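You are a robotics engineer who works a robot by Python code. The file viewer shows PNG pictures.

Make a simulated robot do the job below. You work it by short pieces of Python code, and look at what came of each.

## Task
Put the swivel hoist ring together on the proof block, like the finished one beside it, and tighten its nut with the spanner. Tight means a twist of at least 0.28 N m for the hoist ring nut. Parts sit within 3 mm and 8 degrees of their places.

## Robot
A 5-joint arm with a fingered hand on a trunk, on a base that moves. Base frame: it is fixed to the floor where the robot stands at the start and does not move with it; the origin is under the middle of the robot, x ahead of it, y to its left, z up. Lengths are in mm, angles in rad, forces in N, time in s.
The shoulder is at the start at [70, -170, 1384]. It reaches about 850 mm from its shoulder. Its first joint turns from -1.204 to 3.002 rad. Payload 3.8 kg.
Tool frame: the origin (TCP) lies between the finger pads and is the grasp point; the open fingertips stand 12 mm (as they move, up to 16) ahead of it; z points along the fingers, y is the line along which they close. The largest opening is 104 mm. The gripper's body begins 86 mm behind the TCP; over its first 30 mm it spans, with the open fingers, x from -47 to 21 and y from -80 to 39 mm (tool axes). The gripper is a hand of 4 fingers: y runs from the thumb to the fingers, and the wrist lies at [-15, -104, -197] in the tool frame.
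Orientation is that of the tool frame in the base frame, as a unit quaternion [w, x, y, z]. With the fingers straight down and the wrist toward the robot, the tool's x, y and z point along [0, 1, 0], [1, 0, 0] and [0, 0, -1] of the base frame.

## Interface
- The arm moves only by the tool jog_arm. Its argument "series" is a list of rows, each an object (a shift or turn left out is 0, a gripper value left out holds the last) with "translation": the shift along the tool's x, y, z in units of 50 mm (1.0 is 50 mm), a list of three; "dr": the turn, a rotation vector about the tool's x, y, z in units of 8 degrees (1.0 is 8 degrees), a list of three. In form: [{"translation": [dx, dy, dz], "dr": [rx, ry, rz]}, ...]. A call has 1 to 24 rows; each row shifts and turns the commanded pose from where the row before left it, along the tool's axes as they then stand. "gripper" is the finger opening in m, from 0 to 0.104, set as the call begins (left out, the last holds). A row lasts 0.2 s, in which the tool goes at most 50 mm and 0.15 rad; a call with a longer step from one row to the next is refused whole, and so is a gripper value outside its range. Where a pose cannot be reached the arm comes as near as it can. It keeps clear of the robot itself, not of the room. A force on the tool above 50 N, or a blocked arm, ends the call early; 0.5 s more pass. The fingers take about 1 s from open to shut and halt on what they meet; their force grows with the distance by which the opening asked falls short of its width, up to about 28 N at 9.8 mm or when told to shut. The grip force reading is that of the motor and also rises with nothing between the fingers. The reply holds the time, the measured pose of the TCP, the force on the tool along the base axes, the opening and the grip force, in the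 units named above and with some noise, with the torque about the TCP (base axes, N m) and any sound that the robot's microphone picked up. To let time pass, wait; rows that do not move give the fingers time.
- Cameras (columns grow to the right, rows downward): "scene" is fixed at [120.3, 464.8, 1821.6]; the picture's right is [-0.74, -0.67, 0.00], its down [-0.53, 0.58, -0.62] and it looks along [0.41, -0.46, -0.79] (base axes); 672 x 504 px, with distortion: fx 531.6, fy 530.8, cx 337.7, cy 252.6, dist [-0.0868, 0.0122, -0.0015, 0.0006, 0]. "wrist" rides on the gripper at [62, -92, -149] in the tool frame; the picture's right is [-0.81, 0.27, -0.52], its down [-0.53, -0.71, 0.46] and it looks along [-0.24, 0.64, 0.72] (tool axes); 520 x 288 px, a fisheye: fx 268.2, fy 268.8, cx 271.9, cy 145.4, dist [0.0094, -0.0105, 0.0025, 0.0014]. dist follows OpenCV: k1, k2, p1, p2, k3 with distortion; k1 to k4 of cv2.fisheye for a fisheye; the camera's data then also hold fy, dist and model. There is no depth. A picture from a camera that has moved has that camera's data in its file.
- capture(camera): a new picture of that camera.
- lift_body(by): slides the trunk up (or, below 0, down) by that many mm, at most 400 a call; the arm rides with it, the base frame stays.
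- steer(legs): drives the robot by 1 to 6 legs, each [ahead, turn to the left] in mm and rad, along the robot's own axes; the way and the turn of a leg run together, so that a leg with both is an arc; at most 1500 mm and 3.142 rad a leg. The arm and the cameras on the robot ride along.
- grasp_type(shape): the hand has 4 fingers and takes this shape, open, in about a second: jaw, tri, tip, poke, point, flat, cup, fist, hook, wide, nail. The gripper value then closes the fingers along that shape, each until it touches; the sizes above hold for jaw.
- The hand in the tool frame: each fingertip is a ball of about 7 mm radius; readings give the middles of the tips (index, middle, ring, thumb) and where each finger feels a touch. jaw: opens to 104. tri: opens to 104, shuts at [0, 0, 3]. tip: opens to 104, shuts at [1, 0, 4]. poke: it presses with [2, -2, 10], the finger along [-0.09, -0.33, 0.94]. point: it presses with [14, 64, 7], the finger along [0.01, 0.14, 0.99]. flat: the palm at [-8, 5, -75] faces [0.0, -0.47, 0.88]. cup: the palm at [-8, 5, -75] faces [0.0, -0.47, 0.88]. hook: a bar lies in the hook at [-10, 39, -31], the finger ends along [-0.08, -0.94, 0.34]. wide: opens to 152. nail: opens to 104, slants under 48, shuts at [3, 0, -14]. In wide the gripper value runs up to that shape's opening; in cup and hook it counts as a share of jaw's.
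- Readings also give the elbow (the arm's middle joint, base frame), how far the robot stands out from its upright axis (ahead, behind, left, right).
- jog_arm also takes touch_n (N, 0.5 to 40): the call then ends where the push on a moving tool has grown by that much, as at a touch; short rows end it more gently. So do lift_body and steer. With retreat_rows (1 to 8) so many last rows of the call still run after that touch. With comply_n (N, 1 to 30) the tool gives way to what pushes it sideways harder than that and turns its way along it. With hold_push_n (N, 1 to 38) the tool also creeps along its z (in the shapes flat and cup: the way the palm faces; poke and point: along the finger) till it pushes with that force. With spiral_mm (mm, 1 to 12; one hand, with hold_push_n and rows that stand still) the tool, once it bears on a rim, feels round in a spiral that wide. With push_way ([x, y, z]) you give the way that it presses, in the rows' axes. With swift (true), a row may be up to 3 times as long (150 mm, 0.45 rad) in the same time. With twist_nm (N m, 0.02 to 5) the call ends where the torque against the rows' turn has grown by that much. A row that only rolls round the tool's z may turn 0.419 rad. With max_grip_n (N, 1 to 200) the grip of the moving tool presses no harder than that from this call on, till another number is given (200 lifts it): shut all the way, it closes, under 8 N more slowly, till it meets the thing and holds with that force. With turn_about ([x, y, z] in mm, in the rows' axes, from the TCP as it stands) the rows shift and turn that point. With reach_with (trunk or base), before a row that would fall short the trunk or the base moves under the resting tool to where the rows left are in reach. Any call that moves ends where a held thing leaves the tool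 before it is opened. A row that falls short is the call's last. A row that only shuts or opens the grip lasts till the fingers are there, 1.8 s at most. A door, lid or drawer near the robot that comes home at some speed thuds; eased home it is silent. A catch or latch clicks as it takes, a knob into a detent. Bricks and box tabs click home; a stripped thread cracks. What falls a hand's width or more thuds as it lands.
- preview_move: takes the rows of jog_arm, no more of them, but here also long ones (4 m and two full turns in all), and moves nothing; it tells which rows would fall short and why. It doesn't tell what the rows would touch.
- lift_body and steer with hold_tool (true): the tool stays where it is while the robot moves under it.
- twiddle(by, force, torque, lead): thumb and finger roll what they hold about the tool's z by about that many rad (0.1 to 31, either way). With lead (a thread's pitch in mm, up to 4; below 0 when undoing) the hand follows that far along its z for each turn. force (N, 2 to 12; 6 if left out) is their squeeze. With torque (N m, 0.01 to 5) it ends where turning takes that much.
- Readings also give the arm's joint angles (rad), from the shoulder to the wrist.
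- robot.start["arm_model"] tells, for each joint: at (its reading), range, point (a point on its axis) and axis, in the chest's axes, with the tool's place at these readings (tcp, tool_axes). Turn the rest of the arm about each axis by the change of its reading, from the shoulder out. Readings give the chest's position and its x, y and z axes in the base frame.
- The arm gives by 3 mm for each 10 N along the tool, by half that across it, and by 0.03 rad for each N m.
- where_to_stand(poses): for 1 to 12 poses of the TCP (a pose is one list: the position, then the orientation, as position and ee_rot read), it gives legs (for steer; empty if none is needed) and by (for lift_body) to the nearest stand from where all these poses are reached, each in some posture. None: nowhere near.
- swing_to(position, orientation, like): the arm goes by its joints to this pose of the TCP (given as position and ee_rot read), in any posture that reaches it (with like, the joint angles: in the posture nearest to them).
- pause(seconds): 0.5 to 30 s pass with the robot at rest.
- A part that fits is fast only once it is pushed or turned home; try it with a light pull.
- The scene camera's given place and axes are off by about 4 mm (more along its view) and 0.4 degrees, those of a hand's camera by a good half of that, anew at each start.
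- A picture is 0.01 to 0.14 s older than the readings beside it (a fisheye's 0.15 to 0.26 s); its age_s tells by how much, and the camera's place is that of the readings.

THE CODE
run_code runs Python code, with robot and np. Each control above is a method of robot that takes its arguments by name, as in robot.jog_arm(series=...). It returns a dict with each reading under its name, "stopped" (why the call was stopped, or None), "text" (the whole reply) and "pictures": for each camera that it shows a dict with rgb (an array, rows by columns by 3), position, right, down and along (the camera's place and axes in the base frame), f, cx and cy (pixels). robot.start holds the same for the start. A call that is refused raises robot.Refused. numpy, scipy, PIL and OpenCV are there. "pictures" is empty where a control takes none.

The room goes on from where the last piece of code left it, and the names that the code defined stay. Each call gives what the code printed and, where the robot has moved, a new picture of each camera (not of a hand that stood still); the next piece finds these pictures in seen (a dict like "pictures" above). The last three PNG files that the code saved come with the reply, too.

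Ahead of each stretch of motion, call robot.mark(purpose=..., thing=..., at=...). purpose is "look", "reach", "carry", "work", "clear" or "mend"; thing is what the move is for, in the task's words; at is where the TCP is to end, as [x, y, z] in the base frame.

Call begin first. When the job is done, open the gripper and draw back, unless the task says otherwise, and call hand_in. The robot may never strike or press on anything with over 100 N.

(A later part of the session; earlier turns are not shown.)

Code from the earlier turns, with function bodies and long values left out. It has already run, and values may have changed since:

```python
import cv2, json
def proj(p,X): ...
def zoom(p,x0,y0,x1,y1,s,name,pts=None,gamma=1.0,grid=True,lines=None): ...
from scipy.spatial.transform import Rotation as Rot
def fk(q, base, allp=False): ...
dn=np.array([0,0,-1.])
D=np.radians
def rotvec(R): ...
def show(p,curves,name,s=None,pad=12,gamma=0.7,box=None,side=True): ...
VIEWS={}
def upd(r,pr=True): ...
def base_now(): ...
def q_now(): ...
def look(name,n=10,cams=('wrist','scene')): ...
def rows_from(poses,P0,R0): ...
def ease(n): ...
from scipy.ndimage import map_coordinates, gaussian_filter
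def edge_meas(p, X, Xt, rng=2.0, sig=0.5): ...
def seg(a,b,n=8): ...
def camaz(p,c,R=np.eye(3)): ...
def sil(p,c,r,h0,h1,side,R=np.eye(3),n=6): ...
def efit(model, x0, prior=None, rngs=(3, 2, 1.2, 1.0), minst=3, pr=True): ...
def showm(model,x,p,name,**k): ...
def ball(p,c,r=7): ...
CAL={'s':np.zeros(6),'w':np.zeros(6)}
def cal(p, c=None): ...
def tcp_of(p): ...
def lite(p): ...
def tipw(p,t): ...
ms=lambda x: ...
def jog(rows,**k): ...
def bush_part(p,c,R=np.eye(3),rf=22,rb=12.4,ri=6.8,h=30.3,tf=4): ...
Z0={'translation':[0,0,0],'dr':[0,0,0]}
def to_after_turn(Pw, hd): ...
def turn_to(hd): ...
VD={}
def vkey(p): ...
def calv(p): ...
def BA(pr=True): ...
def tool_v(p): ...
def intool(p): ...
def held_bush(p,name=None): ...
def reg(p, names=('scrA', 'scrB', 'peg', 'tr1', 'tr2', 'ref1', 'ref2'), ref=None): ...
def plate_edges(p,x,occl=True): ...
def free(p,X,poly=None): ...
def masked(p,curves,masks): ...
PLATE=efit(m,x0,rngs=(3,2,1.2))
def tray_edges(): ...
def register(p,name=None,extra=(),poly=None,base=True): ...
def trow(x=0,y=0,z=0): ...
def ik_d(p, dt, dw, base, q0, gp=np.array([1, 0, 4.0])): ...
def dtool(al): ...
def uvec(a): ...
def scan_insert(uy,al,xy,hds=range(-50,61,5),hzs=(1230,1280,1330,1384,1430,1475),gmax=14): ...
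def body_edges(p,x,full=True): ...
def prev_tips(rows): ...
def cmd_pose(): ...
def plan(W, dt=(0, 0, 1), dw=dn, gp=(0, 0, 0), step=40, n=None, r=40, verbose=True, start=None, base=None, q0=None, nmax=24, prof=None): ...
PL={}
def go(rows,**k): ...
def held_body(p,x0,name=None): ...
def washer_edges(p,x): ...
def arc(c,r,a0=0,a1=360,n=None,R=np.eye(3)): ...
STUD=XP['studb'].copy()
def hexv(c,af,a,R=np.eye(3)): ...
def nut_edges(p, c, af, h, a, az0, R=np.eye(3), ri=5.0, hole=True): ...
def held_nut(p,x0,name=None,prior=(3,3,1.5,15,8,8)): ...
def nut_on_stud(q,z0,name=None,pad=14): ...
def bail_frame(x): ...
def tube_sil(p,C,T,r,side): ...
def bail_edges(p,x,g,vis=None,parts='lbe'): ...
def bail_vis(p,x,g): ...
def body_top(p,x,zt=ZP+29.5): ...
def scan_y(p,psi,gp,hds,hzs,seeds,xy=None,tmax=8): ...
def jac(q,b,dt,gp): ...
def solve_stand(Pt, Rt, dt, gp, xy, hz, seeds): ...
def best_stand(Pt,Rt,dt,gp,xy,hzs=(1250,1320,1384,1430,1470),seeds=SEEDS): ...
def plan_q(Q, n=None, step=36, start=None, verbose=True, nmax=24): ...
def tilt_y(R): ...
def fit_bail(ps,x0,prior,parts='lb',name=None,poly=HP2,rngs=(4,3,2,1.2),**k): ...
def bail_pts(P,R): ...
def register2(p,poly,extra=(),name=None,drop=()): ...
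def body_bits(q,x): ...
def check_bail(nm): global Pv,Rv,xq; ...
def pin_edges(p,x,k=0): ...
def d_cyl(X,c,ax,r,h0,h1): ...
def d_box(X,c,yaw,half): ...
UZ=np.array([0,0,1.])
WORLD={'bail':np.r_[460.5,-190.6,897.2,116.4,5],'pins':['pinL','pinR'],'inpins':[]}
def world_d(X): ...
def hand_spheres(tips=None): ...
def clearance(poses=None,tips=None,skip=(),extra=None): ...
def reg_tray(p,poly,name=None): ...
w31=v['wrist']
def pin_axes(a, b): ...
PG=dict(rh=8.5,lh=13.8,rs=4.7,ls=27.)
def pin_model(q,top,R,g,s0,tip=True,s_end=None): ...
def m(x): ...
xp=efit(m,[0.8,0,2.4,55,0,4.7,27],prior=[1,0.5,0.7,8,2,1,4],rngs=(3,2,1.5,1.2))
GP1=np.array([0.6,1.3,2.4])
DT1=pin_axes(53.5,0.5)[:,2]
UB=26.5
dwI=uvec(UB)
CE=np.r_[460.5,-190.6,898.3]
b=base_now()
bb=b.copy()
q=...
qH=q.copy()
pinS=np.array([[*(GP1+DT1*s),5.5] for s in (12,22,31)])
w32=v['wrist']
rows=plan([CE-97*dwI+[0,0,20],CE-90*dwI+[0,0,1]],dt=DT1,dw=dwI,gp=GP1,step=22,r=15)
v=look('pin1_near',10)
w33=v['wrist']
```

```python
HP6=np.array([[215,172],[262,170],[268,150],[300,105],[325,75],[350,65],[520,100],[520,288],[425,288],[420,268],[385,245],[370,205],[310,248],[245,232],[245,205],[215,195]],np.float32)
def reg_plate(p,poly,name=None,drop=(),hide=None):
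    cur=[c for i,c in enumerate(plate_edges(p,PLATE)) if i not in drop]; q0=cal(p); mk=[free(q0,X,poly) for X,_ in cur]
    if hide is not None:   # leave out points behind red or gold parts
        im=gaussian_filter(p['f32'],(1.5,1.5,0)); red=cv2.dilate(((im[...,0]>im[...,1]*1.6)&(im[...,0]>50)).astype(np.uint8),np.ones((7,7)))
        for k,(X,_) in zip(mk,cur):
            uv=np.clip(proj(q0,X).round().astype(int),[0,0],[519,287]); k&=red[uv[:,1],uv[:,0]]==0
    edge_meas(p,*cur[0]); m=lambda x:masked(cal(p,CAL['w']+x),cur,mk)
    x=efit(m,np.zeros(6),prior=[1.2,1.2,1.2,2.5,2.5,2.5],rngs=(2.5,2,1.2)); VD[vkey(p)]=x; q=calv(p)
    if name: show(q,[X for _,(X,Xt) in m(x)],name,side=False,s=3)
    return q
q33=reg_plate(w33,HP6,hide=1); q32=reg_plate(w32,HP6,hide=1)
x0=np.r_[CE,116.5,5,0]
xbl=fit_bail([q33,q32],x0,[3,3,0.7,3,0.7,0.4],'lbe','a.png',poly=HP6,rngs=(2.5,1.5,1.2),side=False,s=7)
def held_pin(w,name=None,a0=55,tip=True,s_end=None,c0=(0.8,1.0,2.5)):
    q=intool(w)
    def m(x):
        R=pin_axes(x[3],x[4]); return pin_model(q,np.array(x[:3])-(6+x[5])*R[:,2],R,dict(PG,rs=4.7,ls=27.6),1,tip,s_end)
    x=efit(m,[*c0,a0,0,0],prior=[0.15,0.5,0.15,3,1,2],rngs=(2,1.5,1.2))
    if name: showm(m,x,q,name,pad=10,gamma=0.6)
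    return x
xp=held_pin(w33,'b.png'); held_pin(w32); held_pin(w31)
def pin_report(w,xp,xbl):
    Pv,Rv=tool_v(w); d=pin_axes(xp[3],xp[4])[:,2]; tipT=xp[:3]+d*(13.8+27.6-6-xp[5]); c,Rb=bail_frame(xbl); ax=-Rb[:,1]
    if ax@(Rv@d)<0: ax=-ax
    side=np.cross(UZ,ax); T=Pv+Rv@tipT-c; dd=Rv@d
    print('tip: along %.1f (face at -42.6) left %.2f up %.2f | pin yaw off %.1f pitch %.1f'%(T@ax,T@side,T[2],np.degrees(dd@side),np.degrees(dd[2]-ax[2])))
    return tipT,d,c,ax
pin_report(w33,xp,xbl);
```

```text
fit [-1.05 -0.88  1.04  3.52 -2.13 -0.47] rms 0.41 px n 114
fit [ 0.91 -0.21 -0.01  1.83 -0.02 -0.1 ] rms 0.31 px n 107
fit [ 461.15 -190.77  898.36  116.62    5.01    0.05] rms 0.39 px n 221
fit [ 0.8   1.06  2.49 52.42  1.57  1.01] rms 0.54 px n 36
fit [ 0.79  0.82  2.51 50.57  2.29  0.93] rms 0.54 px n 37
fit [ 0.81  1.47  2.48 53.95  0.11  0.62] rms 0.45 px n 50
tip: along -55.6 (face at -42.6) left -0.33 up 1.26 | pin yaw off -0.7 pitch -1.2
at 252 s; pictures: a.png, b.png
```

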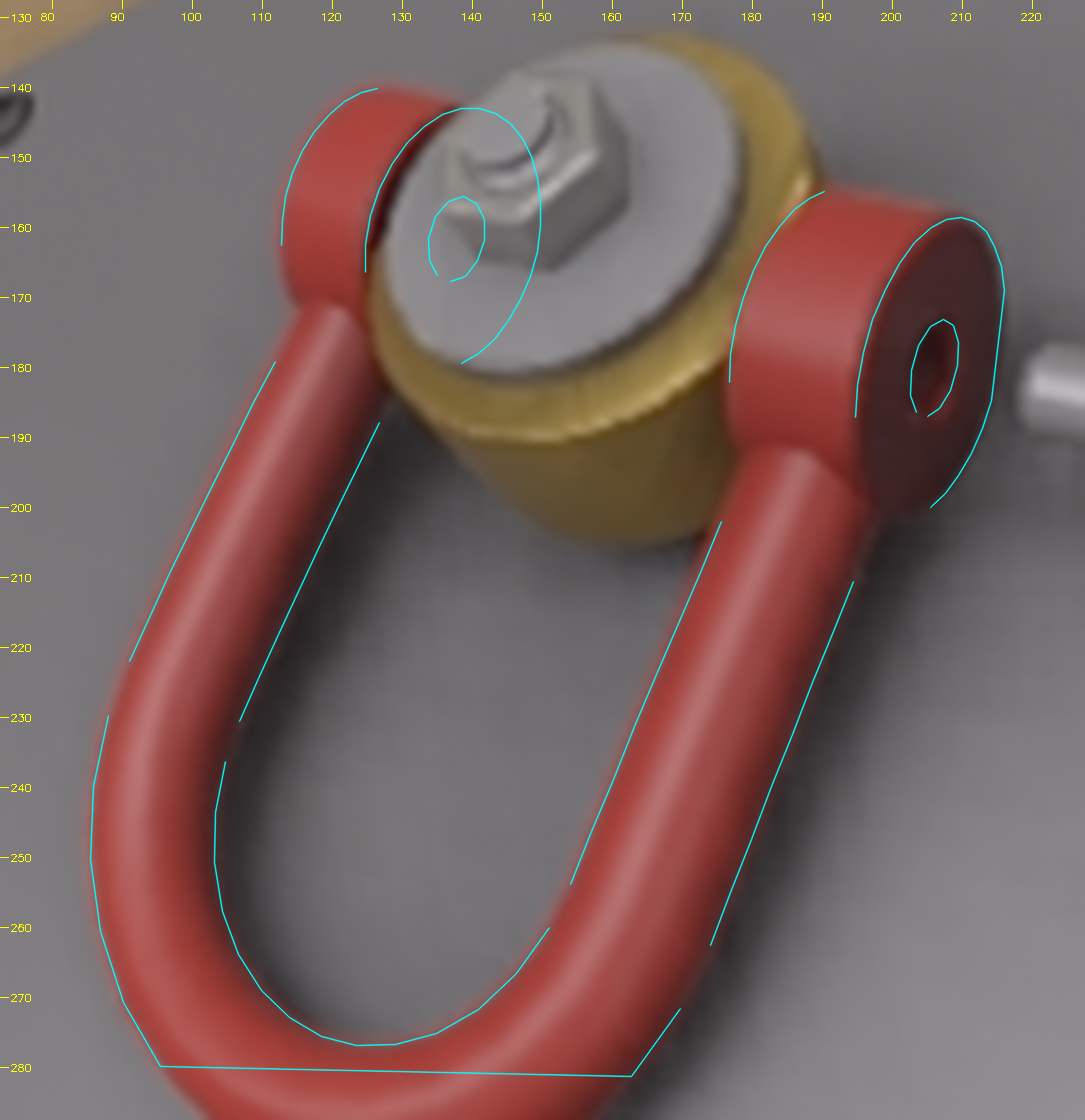

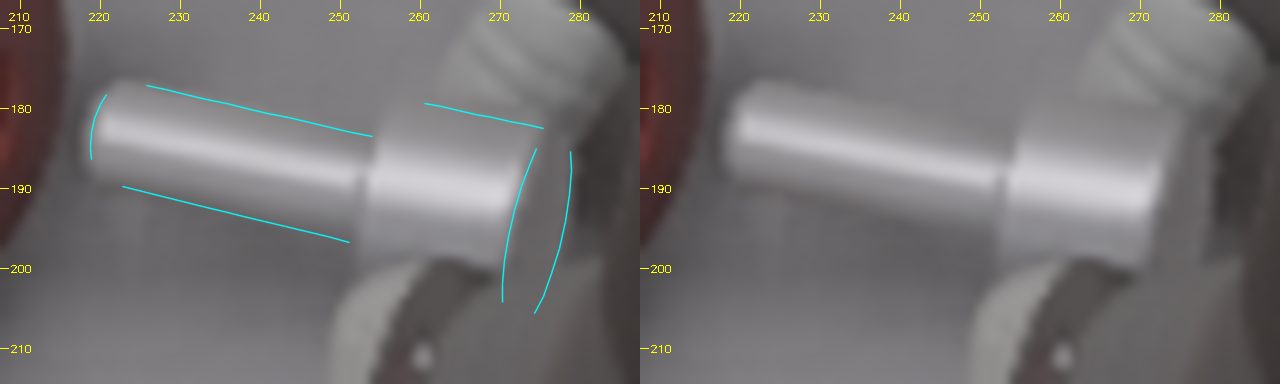

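```python
xp1=np.array([0.8,1.3,2.5,53.4,0.65,0.6])
tipT,dT,cE,axE=pin_report(w33,xp1,xbl)
def aim_pin(w,tipT,dT,cE,axE,alongs,up=0,left=0,step=4,ang=1.0):
    # rows that put the pin's tip on the eye's axis, as seen in view w
    Pv,Rv=tool_v(w); Pc,Rc=cmd_pose(); off=(Pc+Rc@tipT)-(Pv+Rv@tipT); dw=Rc@dT+ang*(axE-Rv@dT); dw/=np.linalg.norm(dw)
    side=np.cross(UZ,axE); print('cmd-seen',off)
    return plan([cE+axE*a+off+UZ*up+side*left for a in alongs],dt=dT,dw=dw,gp=tipT,step=step,r=2,start=(Pc,Rc),prof=lambda f:min(1,f*2))
rows=aim_pin(w33,tipT,dT,cE,axE,[-50,-44.8]); go(rows,touch_n=3)
upd(robot.pause(seconds=0.5),False)
v=look('pin1_face',10); w34=v['wrist']; q34=reg_plate(w34,HP6,hide=1)
xbl=fit_bail([q34],xbl,[3,3,0.2,3,0.3,0.2],'lbe',poly=HP6,rngs=(2,1.5,1.2))
pin_report(w34,xp1,xbl)
zoom(w34,185,145,290,225,10,'a.png',gamma=0.6)
```

```text
tip: along -55.2 (face at -42.6) left -0.06 up 1.87 | pin yaw off 0.1 pitch -0.2
cmd-seen [-0.53  0.24 -1.07]
rows 4 max step 3.5 mm 0.003 rad ik err 0.00 end q [-0.54  0.12  1.83 -0.48  1.11] margin 0.52 yaw -63.1
t 253.0 P [ 387.6 -224.9  899.3] yaw -63.1 z [ 0.5   0.34 -0.8 ] F [ 0.3  0.4 -0.6] T [-0.02 -0.05  0.01] w 16.3 gf 9.1 stop None
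   q [-0.55  0.12  1.83 -0.48  1.11] chest [ 124.9   50.5 1469.4] hd -19.7 tips [[-0.1, 13.6, 2.8], [-9.0, -1.2, -59.5], [-24.6, -4.6, -66.0], [-0.2, -13.6, 2.0]]
   >> touch: [[1.4, 9.7, 3.2], -, -, [0.7, -8.1, 1.0]]
   >> joints allow a turn about the tool's z of: [0.0, 0.0]
fit [ 0.44 -0.23 -1.08  0.5  -2.19 -2.65] rms 0.38 px n 110
fit [ 460.96 -190.81  898.3   116.34    5.14    0.06] rms 0.41 px n 103
tip: along -44.7 (face at -42.6) left 0.29 up 0.36 | pin yaw off -0.0 pitch 0.2
at 254 s; pictures: scene, wrist, a.png
```

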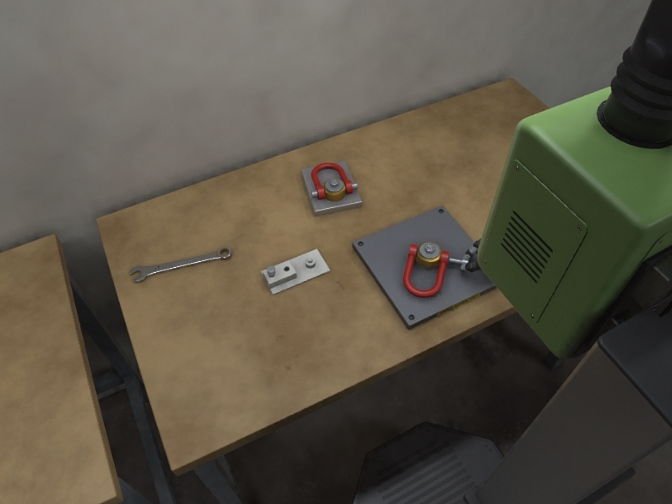

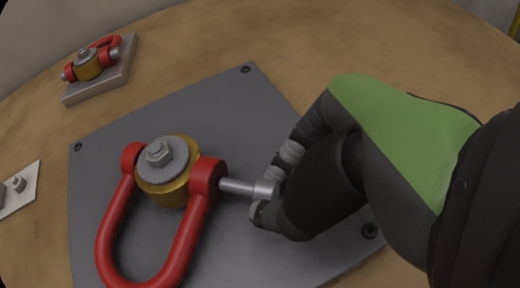

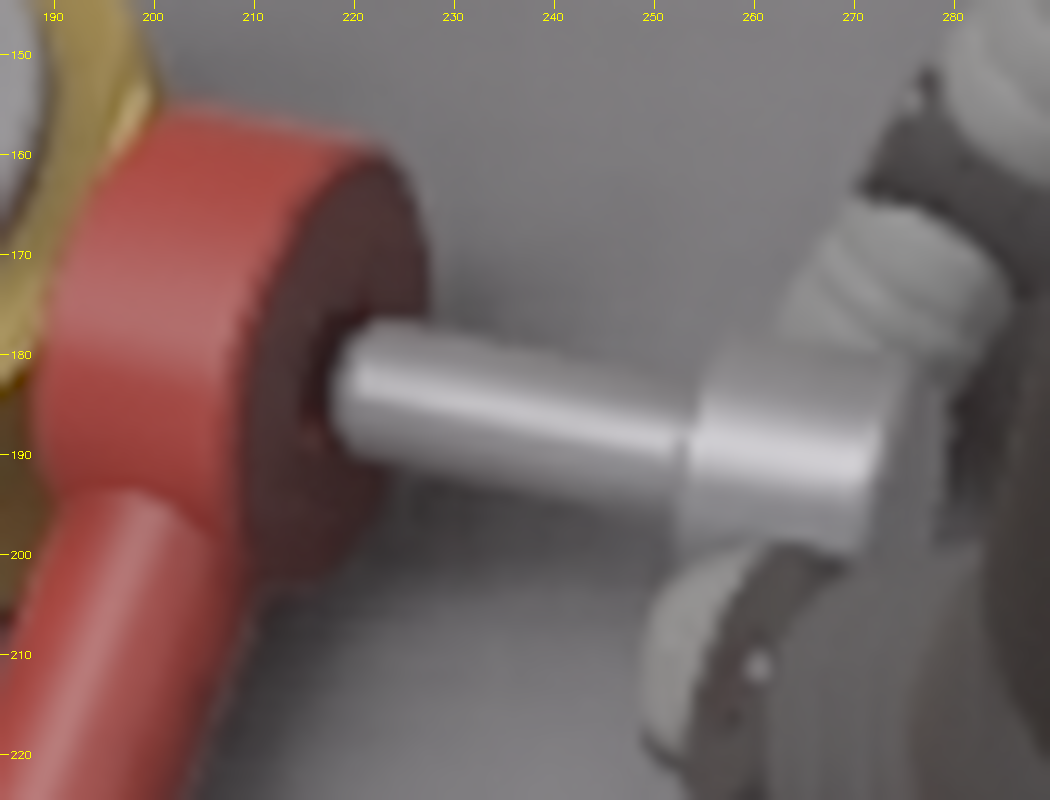

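```python
robot.mark(purpose='work',thing='first pin',at=[414,-212,899])
tipT,dT,cE,axE=pin_report(w34,xp1,xbl)
rows=aim_pin(w34,tipT,dT,cE,axE,[-42.5,-15.0],step=3); clearance(skip=())
go(rows,touch_n=4)
upd(robot.pause(seconds=0.5))
v=look('pin1_in',10); w35=v['wrist']; q35=reg_plate(w35,HP6,hide=1)
HP7=np.array([[250,172],[262,170],[268,150],[300,105],[325,75],[350,65],[520,100],[520,288],[425,288],[420,268],[385,245],[370,205],[310,248],[245,232],[243,205],[245,195]],np.float32)
xbl=fit_bail([q35],xbl,[3,3,0.2,3,0.3,0.2],'lbe',poly=HP7,rngs=(2.5,1.5,1.2))
pin_report(w35,xp1,xbl)
zoom(w35,185,145,290,225,10,'a.png',gamma=0.6)
```

```text
tip: along -44.7 (face at -42.6) left 0.29 up 0.36 | pin yaw off -0.0 pitch 0.2
cmd-seen [-0.29 -0.18 -1.17]
rows 14 max step 2.8 mm 0.002 rad ik err 0.00 end q [-0.48  0.05  1.81 -0.55  1.05] margin 0.45 yaw -63.1
  clear ['7plate0', '7plate0', '7plate0', '7plate0', '7plate0', '7plate0', '7plate0', '7plate0', '7plate0', '7eyes0', '4eyes0', '2eyes0', '1eyes0', '0eyes0']
t 257.1 P [ 412.5 -213.2  899.7] yaw -63.1 z [ 0.49  0.35 -0.8 ] F [-0.3 -0.7 -1.4] T [ 0.03  0.   -0.02] w 16.7 gf 8.9 stop None
   q [-0.48  0.05  1.81 -0.54  1.06] chest [ 124.9   50.2 1469.4] hd -19.7 tips [[-0.1, 13.6, 2.8], [-9.0, -1.2, -59.5], [-24.6, -4.6, -66.0], [-0.2, -13.6, 2.0]]
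   >> touch: [[1.0, 10.0, 3.0], -, -, [1.1, -8.0, 1.9]]
   >> joints allow a turn about the tool's z of: [0.0, 0.0]
t 257.6 P [ 412.5 -213.2  899.7] yaw -63.1 z [ 0.49  0.35 -0.8 ] F [ 0.  -0.6 -1.5] T [ 0.    0.02 -0.02] w 16.7 gf 9.2 stop None
   q [-0.48  0.05  1.81 -0.54  1.06] chest [ 124.9   50.2 1469.4] hd -19.7 tips [[-0.1, 13.6, 2.8], [-9.0, -1.2, -59.5], [-24.6, -4.6, -66.0], [-0.2, -13.6, 2.0]]
   >> mean force: [-0.06, -0.77, -1.36]
   >> touch: [[0.5, 9.5, 2.6], -, -, [1.3, -8.4, 2.4]]
fit [-0.07 -0.7   0.8   2.88 -0.71 -2.17] rms 0.30 px n 88
fit [ 461.78 -190.64  898.23  116.79    5.19    0.25] rms 0.37 px n 73
tip: along -16.1 (face at -42.6) left 0.23 up -0.27 | pin yaw off -0.4 pitch 0.2
at 258 s; pictures: scene, wrist, a.png
```

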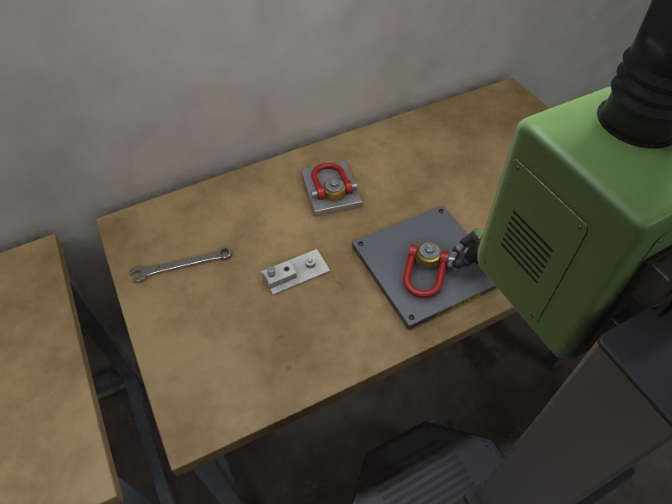

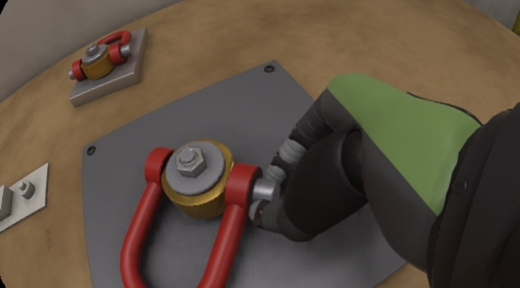

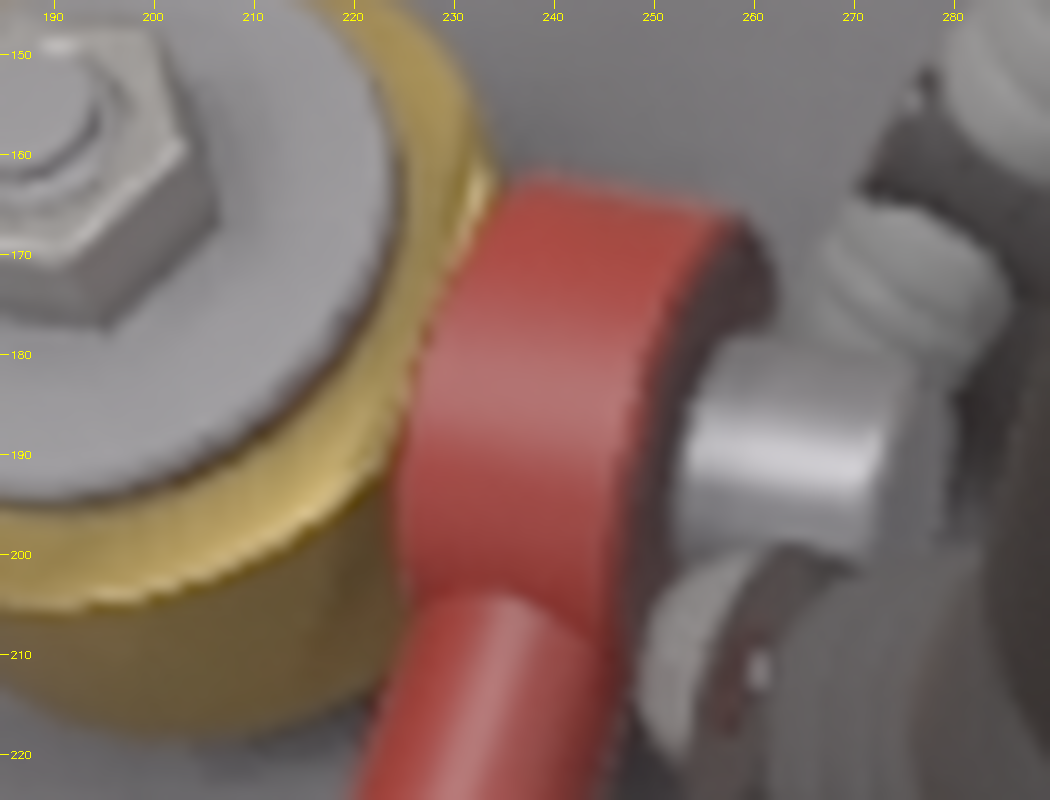

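```python
Pc,Rc=cmd_pose(); dw=Rc@dT
go(plan([Pc+Rc@tipT+axE*5+[0,0,-0.3]],dt=dT,dw=dw,gp=tipT,n=5,start=(Pc,Rc))+[Z0,Z0],touch_n=7)
v=look('pin1_home',10); w36=v['wrist']; q36=reg_plate(w36,HP6,hide=1)
xbl=fit_bail([q36],xbl,[3,3,0.2,3,0.3,0.2],'lbe',poly=HP7,rngs=(2.5,1.5,1.2))
pin_report(w36,xp1,xbl)
zoom(w36,185,145,290,225,10,'a.png',gamma=0.6)
```

```text
rows 5 max step 1.3 mm 0.001 rad ik err 0.00 end q [-0.47  0.04  1.81 -0.56  1.05] margin 0.44 yaw -63.1
t 259.4 P [ 415.6 -212.6  897.4] yaw -63.2 z [ 0.49  0.35 -0.8 ] F [-3.1 -1.7 -1.1] T [-0.03  0.02 -0.07] w 14.7 gf 19.8 stop stopped in row 6: the force on the tool changed by as much as was asked; the commanded pose now lies on the row's line, as far along as the tool got
   q [-0.47  0.05  1.81 -0.55  1.05] chest [ 124.5   49.2 1469.6] hd -19.7 tips [[1.5, 14.5, 2.7], [-9.0, -1.2, -59.5], [-24.6, -4.6, -66.0], [-0.2, -11.5, 3.5]]
   >> touch: [[0.5, 12.3, 3.7], -, -, [-0.1, -8.2, 2.7]]
   >> joints allow a turn about the tool's z of: [0.0, 0.0]
   >> stopped in row 6: the force on the tool changed by as much as was asked; the commanded pose now lies on the row's line, as far along as the tool got
fit [-0.73 -0.71 -0.06  2.22 -2.11 -2.76] rms 0.31 px n 86
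fit [ 462.34 -189.17  898.23  117.59    5.2     0.25] rms 0.39 px n 78
tip: along -15.2 (face at -42.6) left -1.15 up -1.41 | pin yaw off -1.3 pitch 0.1
at 259 s; pictures: scene, wrist, a.png
```

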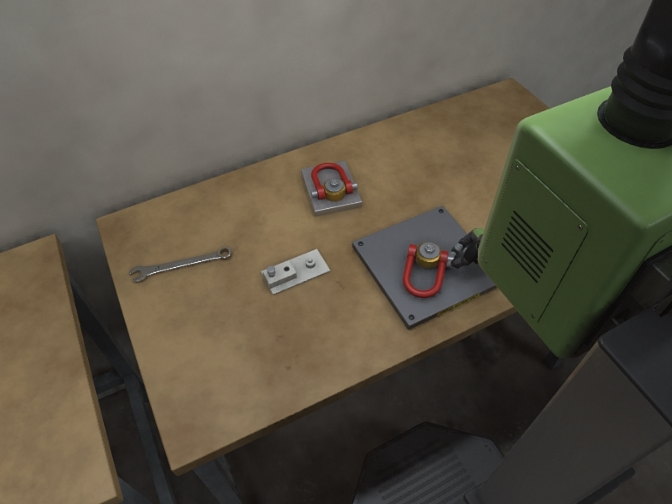

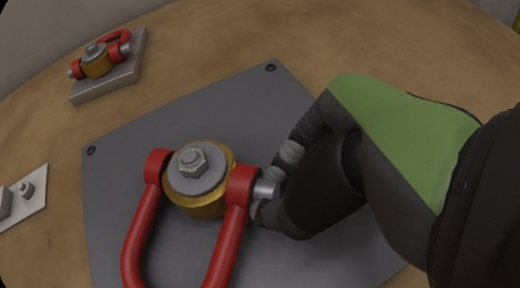

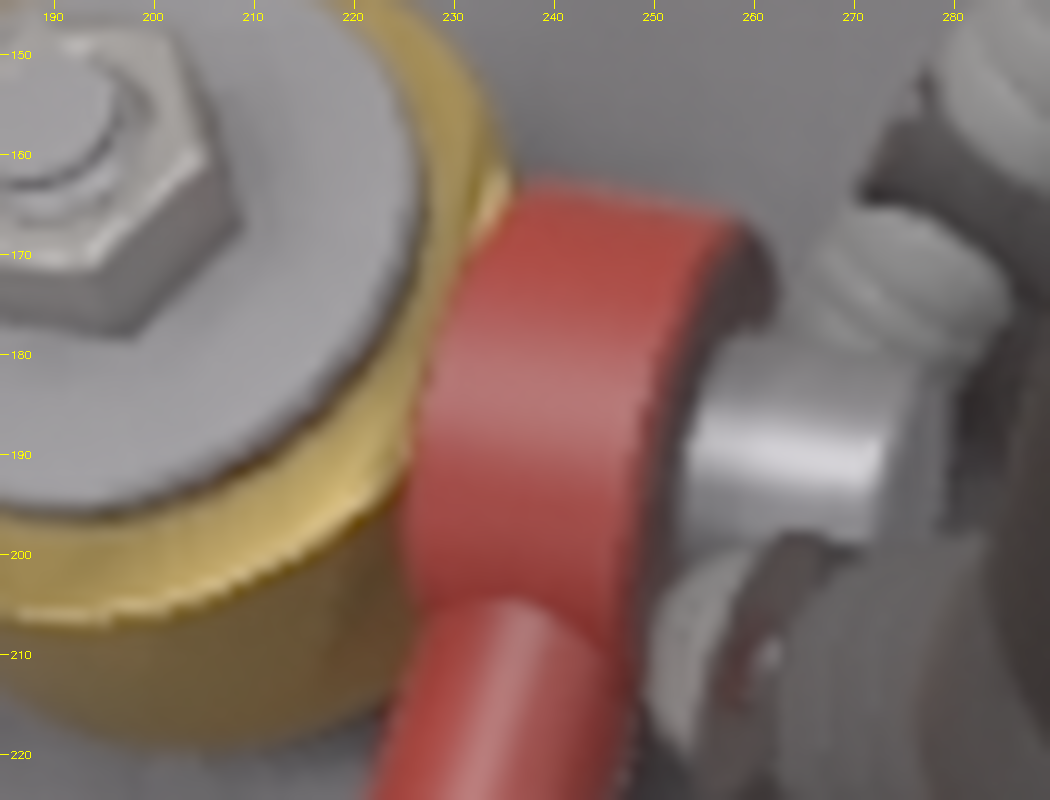

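```python
robot.mark(purpose='clear',thing='first pin',at=[392,-224,955])
WORLD['bail']=np.r_[xbl[:2],897.3,xbl[3],5]; WORLD['inpins']=[1]
jog([Z0],gripper=0.030)
Pc,Rc=cmd_pose()
rows=plan([Pc-axE*20+[0,0,12],Pc-axE*22+[0,0,58]],dt=dT,dw=Rc@dT,step=20,r=12,start=(Pc,Rc)); clearance()
go(rows)
upd(robot.pause(seconds=0.5),False)
v=look('pin1_done',10); w37=v['wrist']; q37=reg_plate(w37,HP7,hide=1)
xbl=fit_bail([q37],xbl,[3,3,0.2,3,0.3,0.2],'lbe',poly=HP7,rngs=(2.5,1.5,1.2))
zoom(w37,100,130,290,288,6,'a.png',gamma=0.6)
b=base_now(); TC=np.array([[0.8,7,3.5],[-9,-2,-55],[-25,-5,-60],[0.5,-7.5,3]])
def sweep_poses(phis,b,lean,rad=58,h=10.5,q=None,side=-1):
    q=np.array([-0.4,0.2,2.0,-1.3,0.3]) if q is None else q; out=[]; qs=[]
    for ph in phis:
        e1=uvec(ph); e2=uvec(ph+90); zd=np.cos(D(lean))*dn-np.sin(D(lean))*uvec(-10); s=12
        for it in range(3):
            X=np.r_[STUD[:2],881+h]+rad*e1+side*(27.5+1.5-s)*e2
            q,e,sv=ik_d(X,UZ,zd,b,q,np.array([0.6,0,3.3])); P,R=fk(q,b); s=6+7*abs(R[:,1]@e2)
        out.append((P,R)); qs.append((q,e,sv))
    return out,qs
for hd in (-5,3):
  for lean in (0,20):
    bb=b.copy(); bb[2]=D(hd); phis=np.linspace(117,-28,7); ps_,qs=sweep_poses(phis,bb,lean); print(hd,lean,[(q.round(2).tolist(),round(e),round(sv)) for q,e,sv in qs][::3])
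    old=WORLD['bail'].copy(); res=[]
    for ph,pz in zip(phis,ps_):
        WORLD['bail']=np.r_[STUD[:2],897.3,ph,5]; S=hand_spheres(TC); o=world_d(S[:,:3]@pz[1].T+pz[0]); res.append('%.0f%s%d'%min(((vv-S[:,3]).min(),k,int((vv-S[:,3]).argmin())) for k,vv in o.items() if k not in('bail','plate')))
    WORLD['bail']=old; print('   ',res)
```

```text
t 260.9 P [ 415.2 -212.   898.4] yaw -62.9 z [ 0.48  0.36 -0.8 ] F [-2.6 -2.5  0.2] T [ 0.   -0.01  0.08] w 33.8 gf 0.0 stop None
   q [-0.47  0.05  1.81 -0.56  1.05] chest [ 124.4   49.4 1469.6] hd -19.7 tips [[0.3, 22.2, 3.3], [-9.0, -4.2, -48.2], [-24.9, -7.4, -55.7], [-2.4, -25.8, 3.5]]
   >> mean force: [-2.41, -2.12, -0.92]
   >> touch: [-, -, -, [2.5, -27.9, 11.1]]
   >> joints allow a turn about the tool's z of: [0.0, 0.0]
rows 5 max step 17.4 mm 0.010 rad ik err 0.00 end q [-0.56  0.12  2.06 -0.7   1.11] margin 0.46 yaw -63.2
  clear ['5head10', '12head10', '23head10', '38head10', '44eyes0']
t 262.4 P [ 395.2 -223.   956.2] yaw -63.3 z [ 0.49  0.34 -0.8 ] F [-0.8  0.5  0.5] T [ 0.03 -0.02  0.  ] w 32.2 gf 0.1 stop None
   q [-0.57  0.12  2.06 -0.7   1.12] chest [ 126.9   50.8 1468.6] hd -19.7 tips [[0.3, 22.2, 3.3], [-8.6, -3.3, -47.7], [-24.7, -7.3, -54.7], [0.4, -22.5, 2.7]]
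   >> joints allow a turn about the tool's z of: [0.0, 0.0]
fit [ 0.   -1.4   0.75  0.04 -0.83 -2.92] rms 0.37 px n 107
fit [ 462.11 -189.14  898.26  117.64    5.19    0.18] rms 0.37 px n 84
-5 0 [([-0.44, -0.0, 1.91, -0.83, -0.01], 0, 125), ([-0.24, 0.06, 1.78, -0.89, 0.09], 0, 132), ([-0.26, 0.24, 1.76, -0.88, 0.38], 0, 124)]
    ['11body8', '16body8', '13body12', '-1body12', '-5body12', '-5body12', '-3body12']
-5 20 [([-0.23, 0.0, 1.85, -1.32, 0.05], 0, 133), ([-0.03, 0.05, 1.66, -1.34, 0.13], 0, 141), ([-0.04, 0.2, 1.65, -1.35, 0.37], 0, 135)]
    ['2body8', '12eyes8', '16body11', '12body11', '9body11', '8body11', '9body12']
3 0 [([-0.51, 0.13, 1.95, -0.79, 0.19], 0, 123), ([-0.33, 0.2, 1.82, -0.87, 0.32], 0, 125), ([-0.38, 0.39, 1.8, -0.85, 0.62], 0, 110)]
    ['11body8', '16body8', '12body12', '-2body12', '-5body12', '-5body12', '-3body12']
3 20 [([-0.3, 0.11, 1.9, -1.32, 0.32], 0, 126), ([-0.11, 0.17, 1.73, -1.36, 0.41], 0, 131), ([-0.13, 0.32, 1.7, -1.4, 0.68], 0, 119)]
    ['2body8', '12eyes8', '19body11', '14body11', '10body11', '8body12', '7body12']
at 263 s; pictures: scene, wrist, a.png
```

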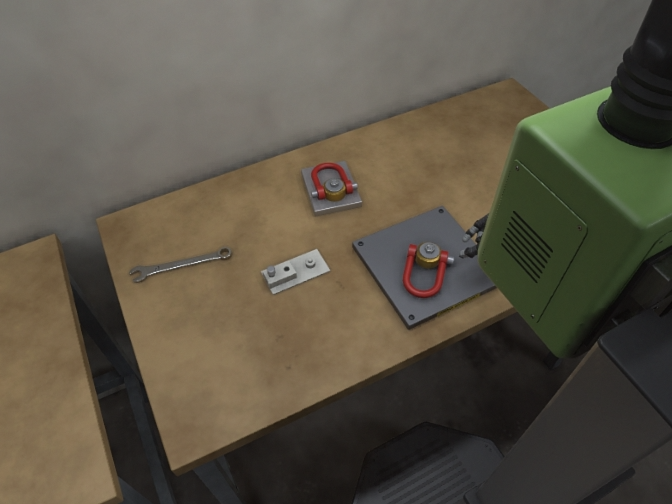

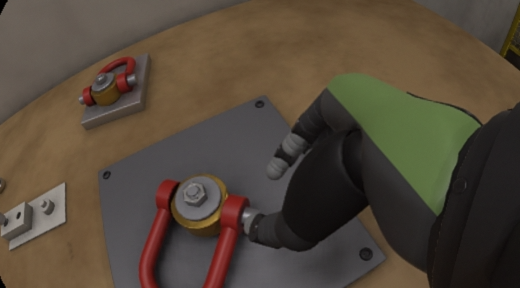

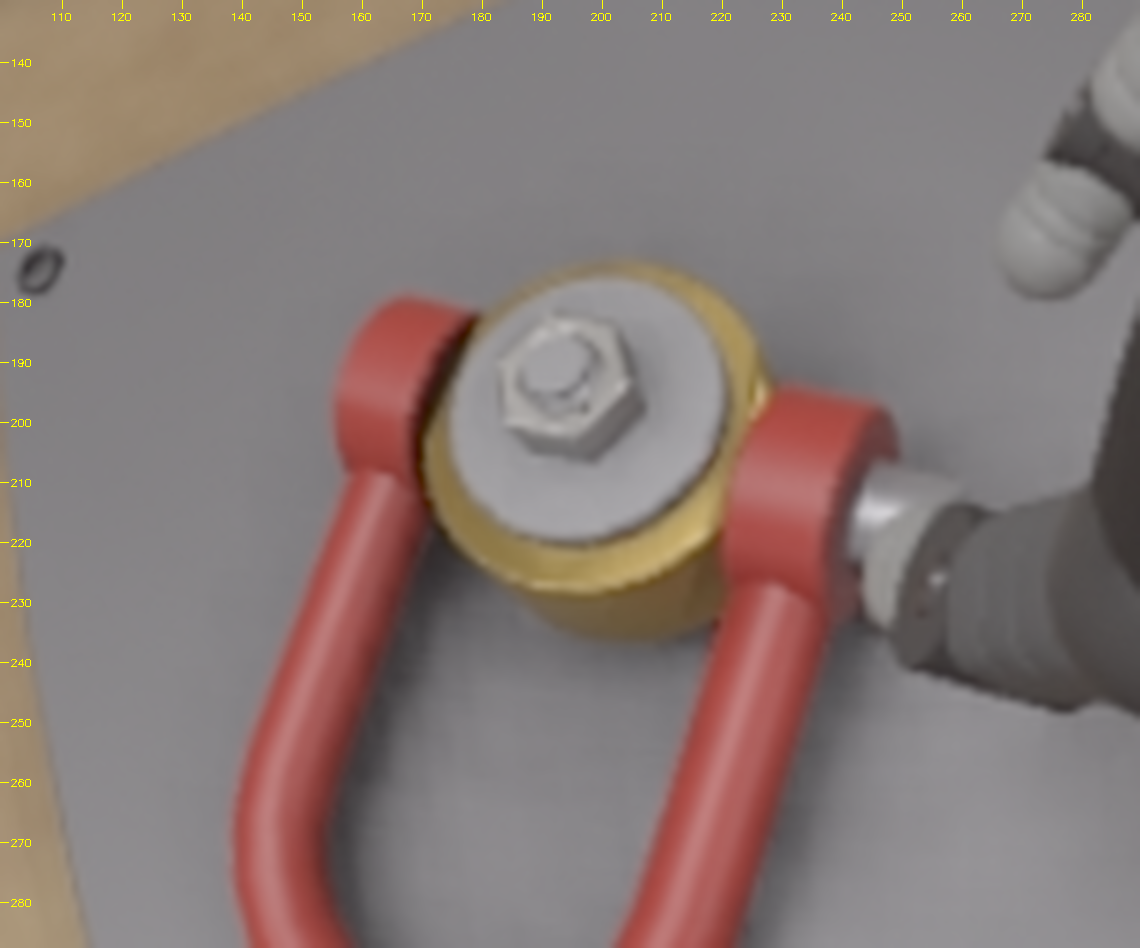

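```python
clearance([fk(q_now(),(b[0],b[1],D(h),b[3])) for h in range(-20,1,4)])
X0=np.r_[STUD[:2],891.5]+60*uvec(117.5)-8*uvec(207.5)
robot.mark(purpose='reach',thing='bail',at=[float(x) for x in X0])
turn_to(D(0))
b=base_now(); GC=np.array([0.6,0,3.3])
def zlean(l): return np.cos(D(l))*dn-np.sin(D(l))*uvec(-10)
qa,e,sv=ik_d(X0+[0,0,42],UZ,zlean(3),b,np.array([-0.45,0.1,2.0,-0.95,0.1]),GC); qb,e2,sv=ik_d(X0,UZ,zlean(3),b,qa,GC); print(qa,e,qb,e2)
qm,_,_=ik_d(X0+[0,0,18],UZ,zlean(3),b,qa,GC)
rows=plan_q([qa,qm,qb],step=34); clearance(tips=TC)
```

```text
clear ['44eyes0', '32eyes0', '16nut0', '15nut0', '30nut1', '37nut8']
t 264.6 P [ 472.9 -113.   956.8] yaw -43.3 z [ 0.35  0.49 -0.8 ] F [ 0.1 -0.1  0. ] T [0.02 0.   0.01] w 32.2 gf 0.1 stop None
   q [-0.57  0.12  2.06 -0.7   1.11] chest [ 126.5   50.5 1468.6] hd 0.2 tips [[0.3, 22.2, 3.3], [-8.6, -3.3, -47.7], [-24.7, -7.3, -54.7], [0.4, -22.5, 2.7]]
[-0.5   0.1   2.11 -1.02  0.17] 6.934897101018578e-11 [-0.48  0.09  1.95 -0.88  0.15] 1.5916157281026244e-12
rows 14 max step 20.0 mm 0.104 rad margin 0.40
  path [[471, -114, 954], [468, -114, 952], [463, -116, 948], [457, -118, 944], [450, -120, 940], [444, -122, 937], [439, -125, 935], [435, -127, 934], [433, -130, 933], [433, -133, 934], [440, -134, 936], [440, -134, 917], [440, -134, 902], [440, -134, 895]]
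  clear ['36nut8', '35nut8', '34nut8', '33nut8', '30bail0', '29bail0', '29bail0', '29body1', '29body1', '28body0', '27body0', '15bail0', '5bail1', '-1bail1']
at 265 s; pictures: scene, wrist
```

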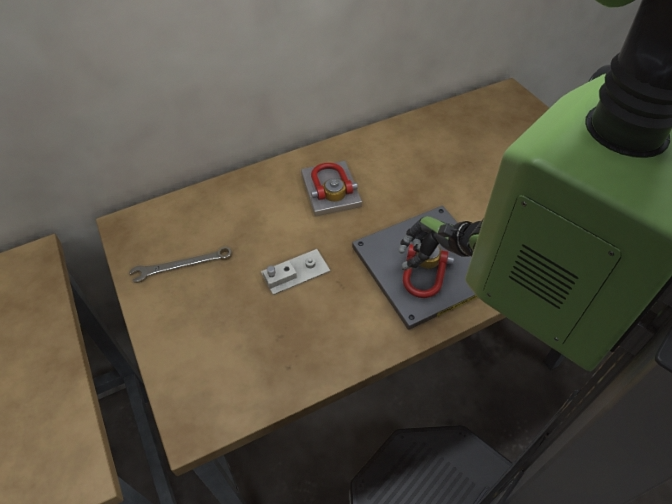

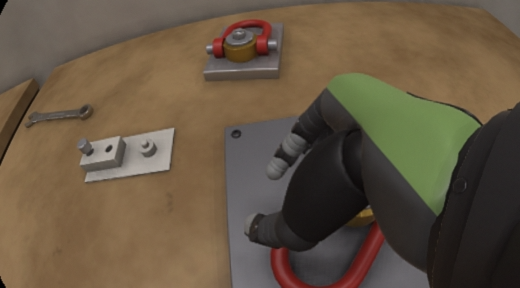

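```python
v=look('ref_front',10)
X0=np.r_[STUD[:2],894.5]+60*uvec(117.5)
qa,e,sv=ik_d(X0+[0,0,40],UZ,zlean(3),b,qa,GC); qm,_,_=ik_d(X0+[0,0,18],UZ,zlean(3),b,qa,GC); qb,e2,sv=ik_d(X0,UZ,zlean(3),b,qm,GC)
rows=plan_q([qa,qm,qb],step=36); clearance(tips=TC)
go(rows,gripper=0.002,max_grip_n=10)
def sweep_rows(ph0,ph1,n,side=-1,gap0=None,rad=59,lean=lambda ph:np.interp(ph,[-30,30,117],[22,17,3])):
    Pc,Rc=cmd_pose(); b=base_now(); q=q_now(); poses=[]; fs=ease(n)
    for f in fs:
        ph=ph0+(ph1-ph0)*f; ps_,qs=sweep_poses([ph],b,lean(ph),rad=rad,h=13.5,q=q,side=side); q=qs[0][0]; poses.append(ps_[0])
    PL['poses']=poses; return poses,Pc,Rc
robot.mark(purpose='work',thing='bail',at=[505,-228,898])
poses,Pc,Rc=sweep_rows(117,67,8)
ps0,_=sweep_poses([118],b,3,rad=59,h=13.5,q=qb); pre=[((Pc+ps0[0][0])/2,Rot.from_rotvec(rotvec(ps0[0][1]@Rc.T)/2).as_matrix()@Rc),ps0[0]]
go(rows_from(pre+poses,Pc,Rc),touch_n=10)
v=look('sw1',8)
zoom(v['scene'],385,205,480,300,10,'b.png',gamma=0.7); zoom(v['wrist'],150,110,400,288,5,'a.png',gamma=0.6)
```

```text
rows 13 max step 16.1 mm 0.110 rad margin 0.39
  path [[471, -114, 954], [467, -114, 952], [461, -116, 948], [453, -118, 944], [446, -120, 940], [439, -123, 938], [433, -126, 936], [429, -129, 935], [428, -133, 935], [430, -137, 937], [433, -137, 922], [433, -137, 906], [433, -137, 898]]
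  clear ['36nut8', '35nut8', '35nut8', '34bail0', '32bail0', '32bail0', '32body1', '31body1', '30body1', '28body0', '19body1', '12bail11', '5plate0']
t 267.6 P [ 434.4 -137.2  898.5] yaw -4.9 z [-0.05  0.01 -1.  ] F [-0.4  0.5 -0.5] T [-0.01  0.02  0.01] w 0.0 gf 10.1 stop None
   q [-0.5   0.1   1.97 -0.88  0.17] chest [ 127.    50.8 1468.6] hd 0.1 tips [[2.8, 0.8, 3.5], [-9.2, -3.5, -52.3], [-24.9, -6.6, -60.4], [-7.2, -2.6, 2.2]]
   >> joints allow a turn about the tool's z of: [0.0, 0.0]
t 271.0 P [ 497.2 -141.5  898.1] yaw -9.8 z [-0.19  0.03 -0.98] F [-3.   1.3  1. ] T [ 0.    0.05 -0.04] w 0.0 gf 10.0 stop None
   q [-0.23  0.1   1.83 -1.16  0.22] chest [ 124.5   50.5 1469.5] hd 0.1 tips [[3.5, -4.9, 1.2], [-8.6, -4.1, -51.2], [-25.0, -6.8, -58.4], [-7.2, -2.6, 2.2]]
   >> joints allow a turn about the tool's z of: [0.0, 0.0]
at 272 s; pictures: scene, wrist, b.png, a.png
```

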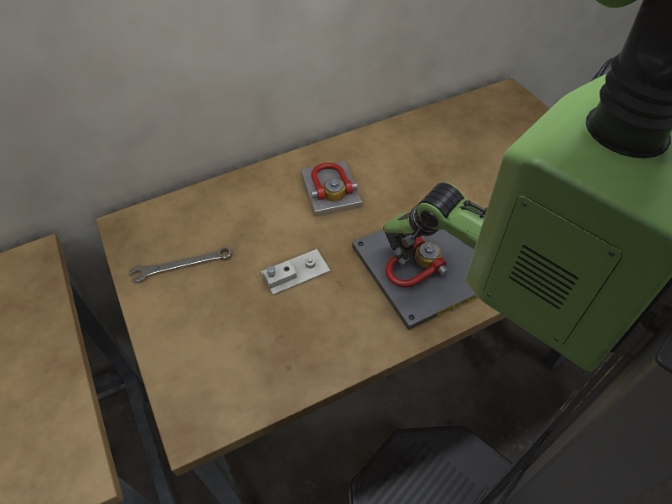

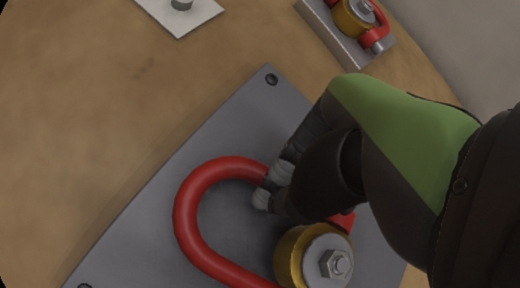

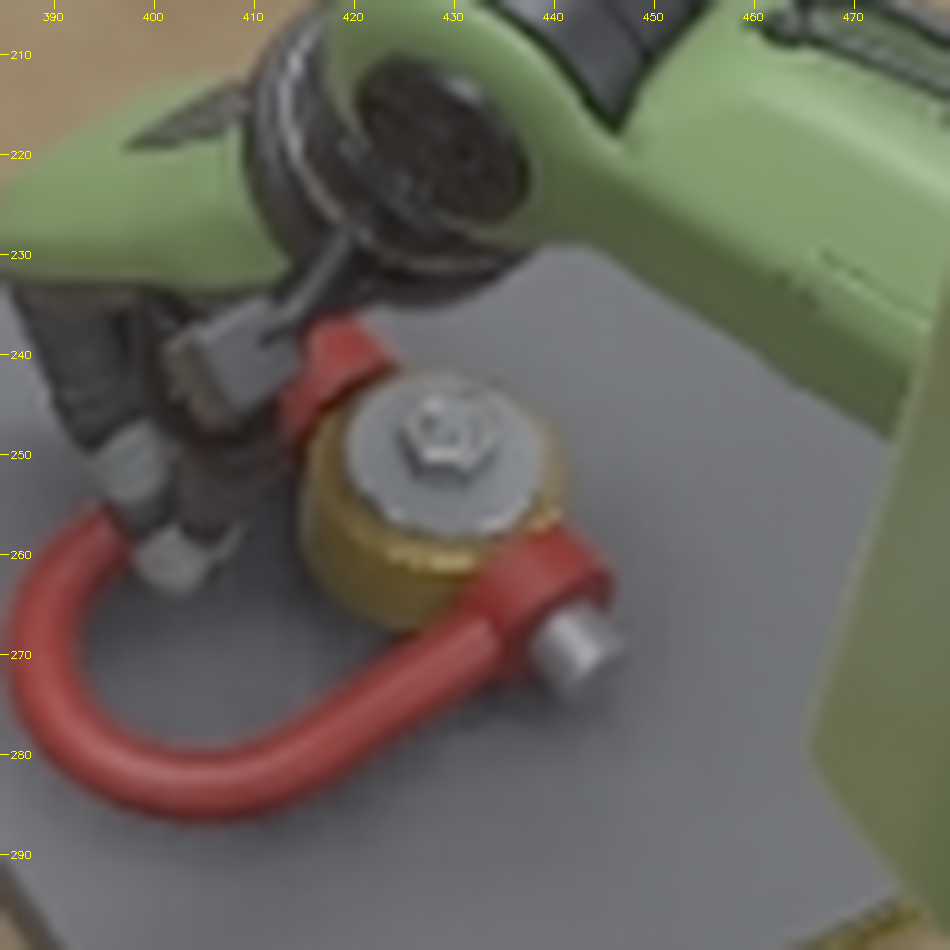

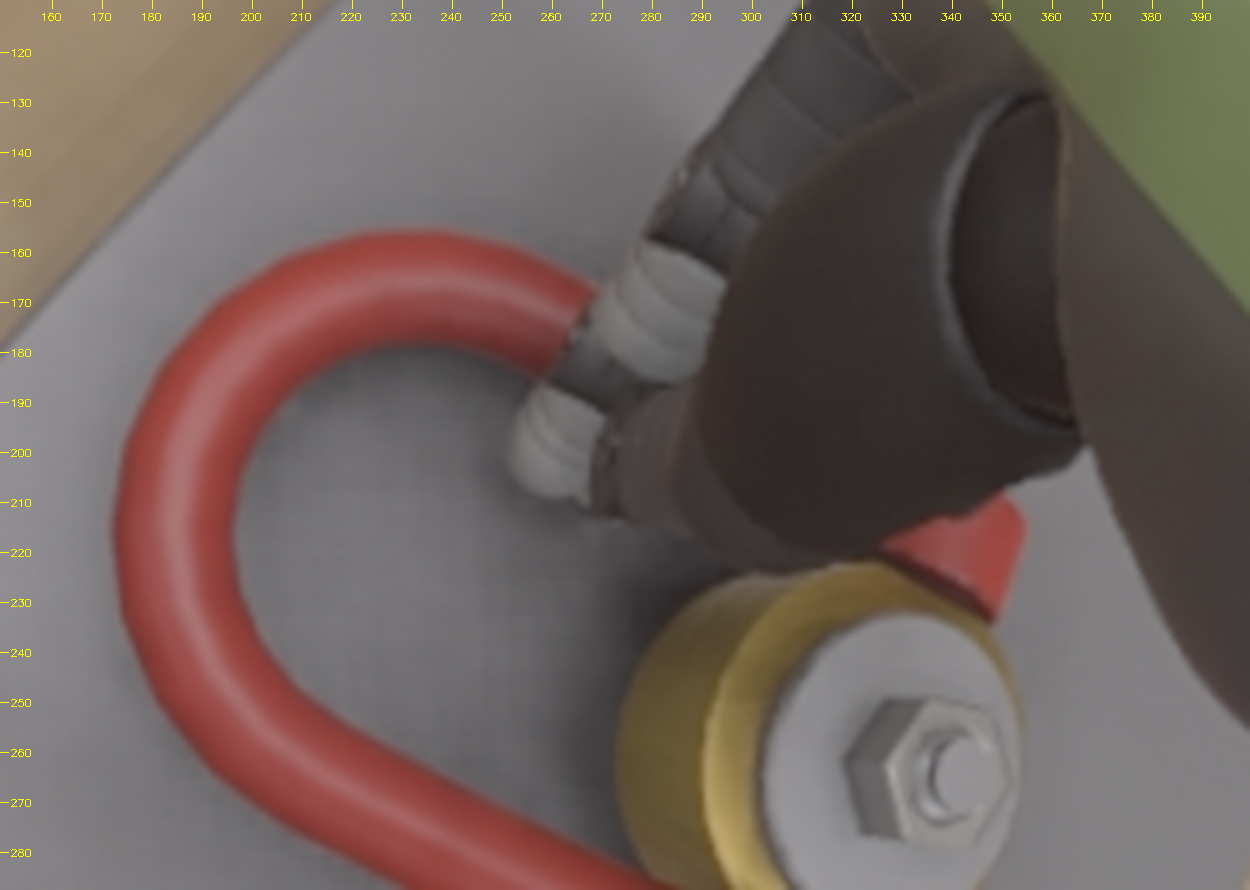

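```python
HP8=np.array([[248,195],[256,180],[275,155],[300,115],[325,75],[350,65],[520,100],[520,288],[420,288],[385,245],[367,203],[325,222],[300,228],[262,216]],np.float32)
w38=VIEWS['sw1']['wrist']; q38=reg_plate(w38,HP8,hide=1)
xs1=fit_bail([q38],np.r_[STUD[:2],898.3,70,5,0],[3,3,0.2,10,0.3,0.2],'lb',poly=HP8,rngs=(8,5,3,2,1.2))
poses,Pc,Rc=sweep_rows(67,-24,12)
go(rows_from(poses,Pc,Rc),touch_n=10)
upd(robot.pause(seconds=0.5),False)
v=look('sw2',8); w39=v['wrist']
zoom(v['scene'],385,195,490,290,10,'b.png',gamma=0.7); zoom(v['wrist'],150,110,400,288,5,'a.png',gamma=0.6)
```

```text
fit [ 0.43 -1.19 -1.72  0.66  0.13 -0.02] rms 0.28 px n 56
fit [ 462.41 -190.58  898.31   77.38    4.97    0.01] rms 0.34 px n 45
t 278.8 P [ 505.3 -232.7  894.2] yaw -32.4 z [-0.36  0.07 -0.93] F [ 0.9  3.9 -0.7] T [ 0.    0.   -0.05] w 0.0 gf 10.3 stop None
   q [-0.07  0.26  1.66 -1.4   0.55] chest [ 126.1   51.4 1469.2] hd 0.1 tips [[3.0, -4.2, 1.6], [-9.7, -3.3, -54.3], [-24.7, -6.0, -61.8], [-7.4, -0.9, 2.0]]
   >> joints allow a turn about the tool's z of: [0.0, 0.0]
at 280 s; pictures: scene, wrist, b.png, a.png
```

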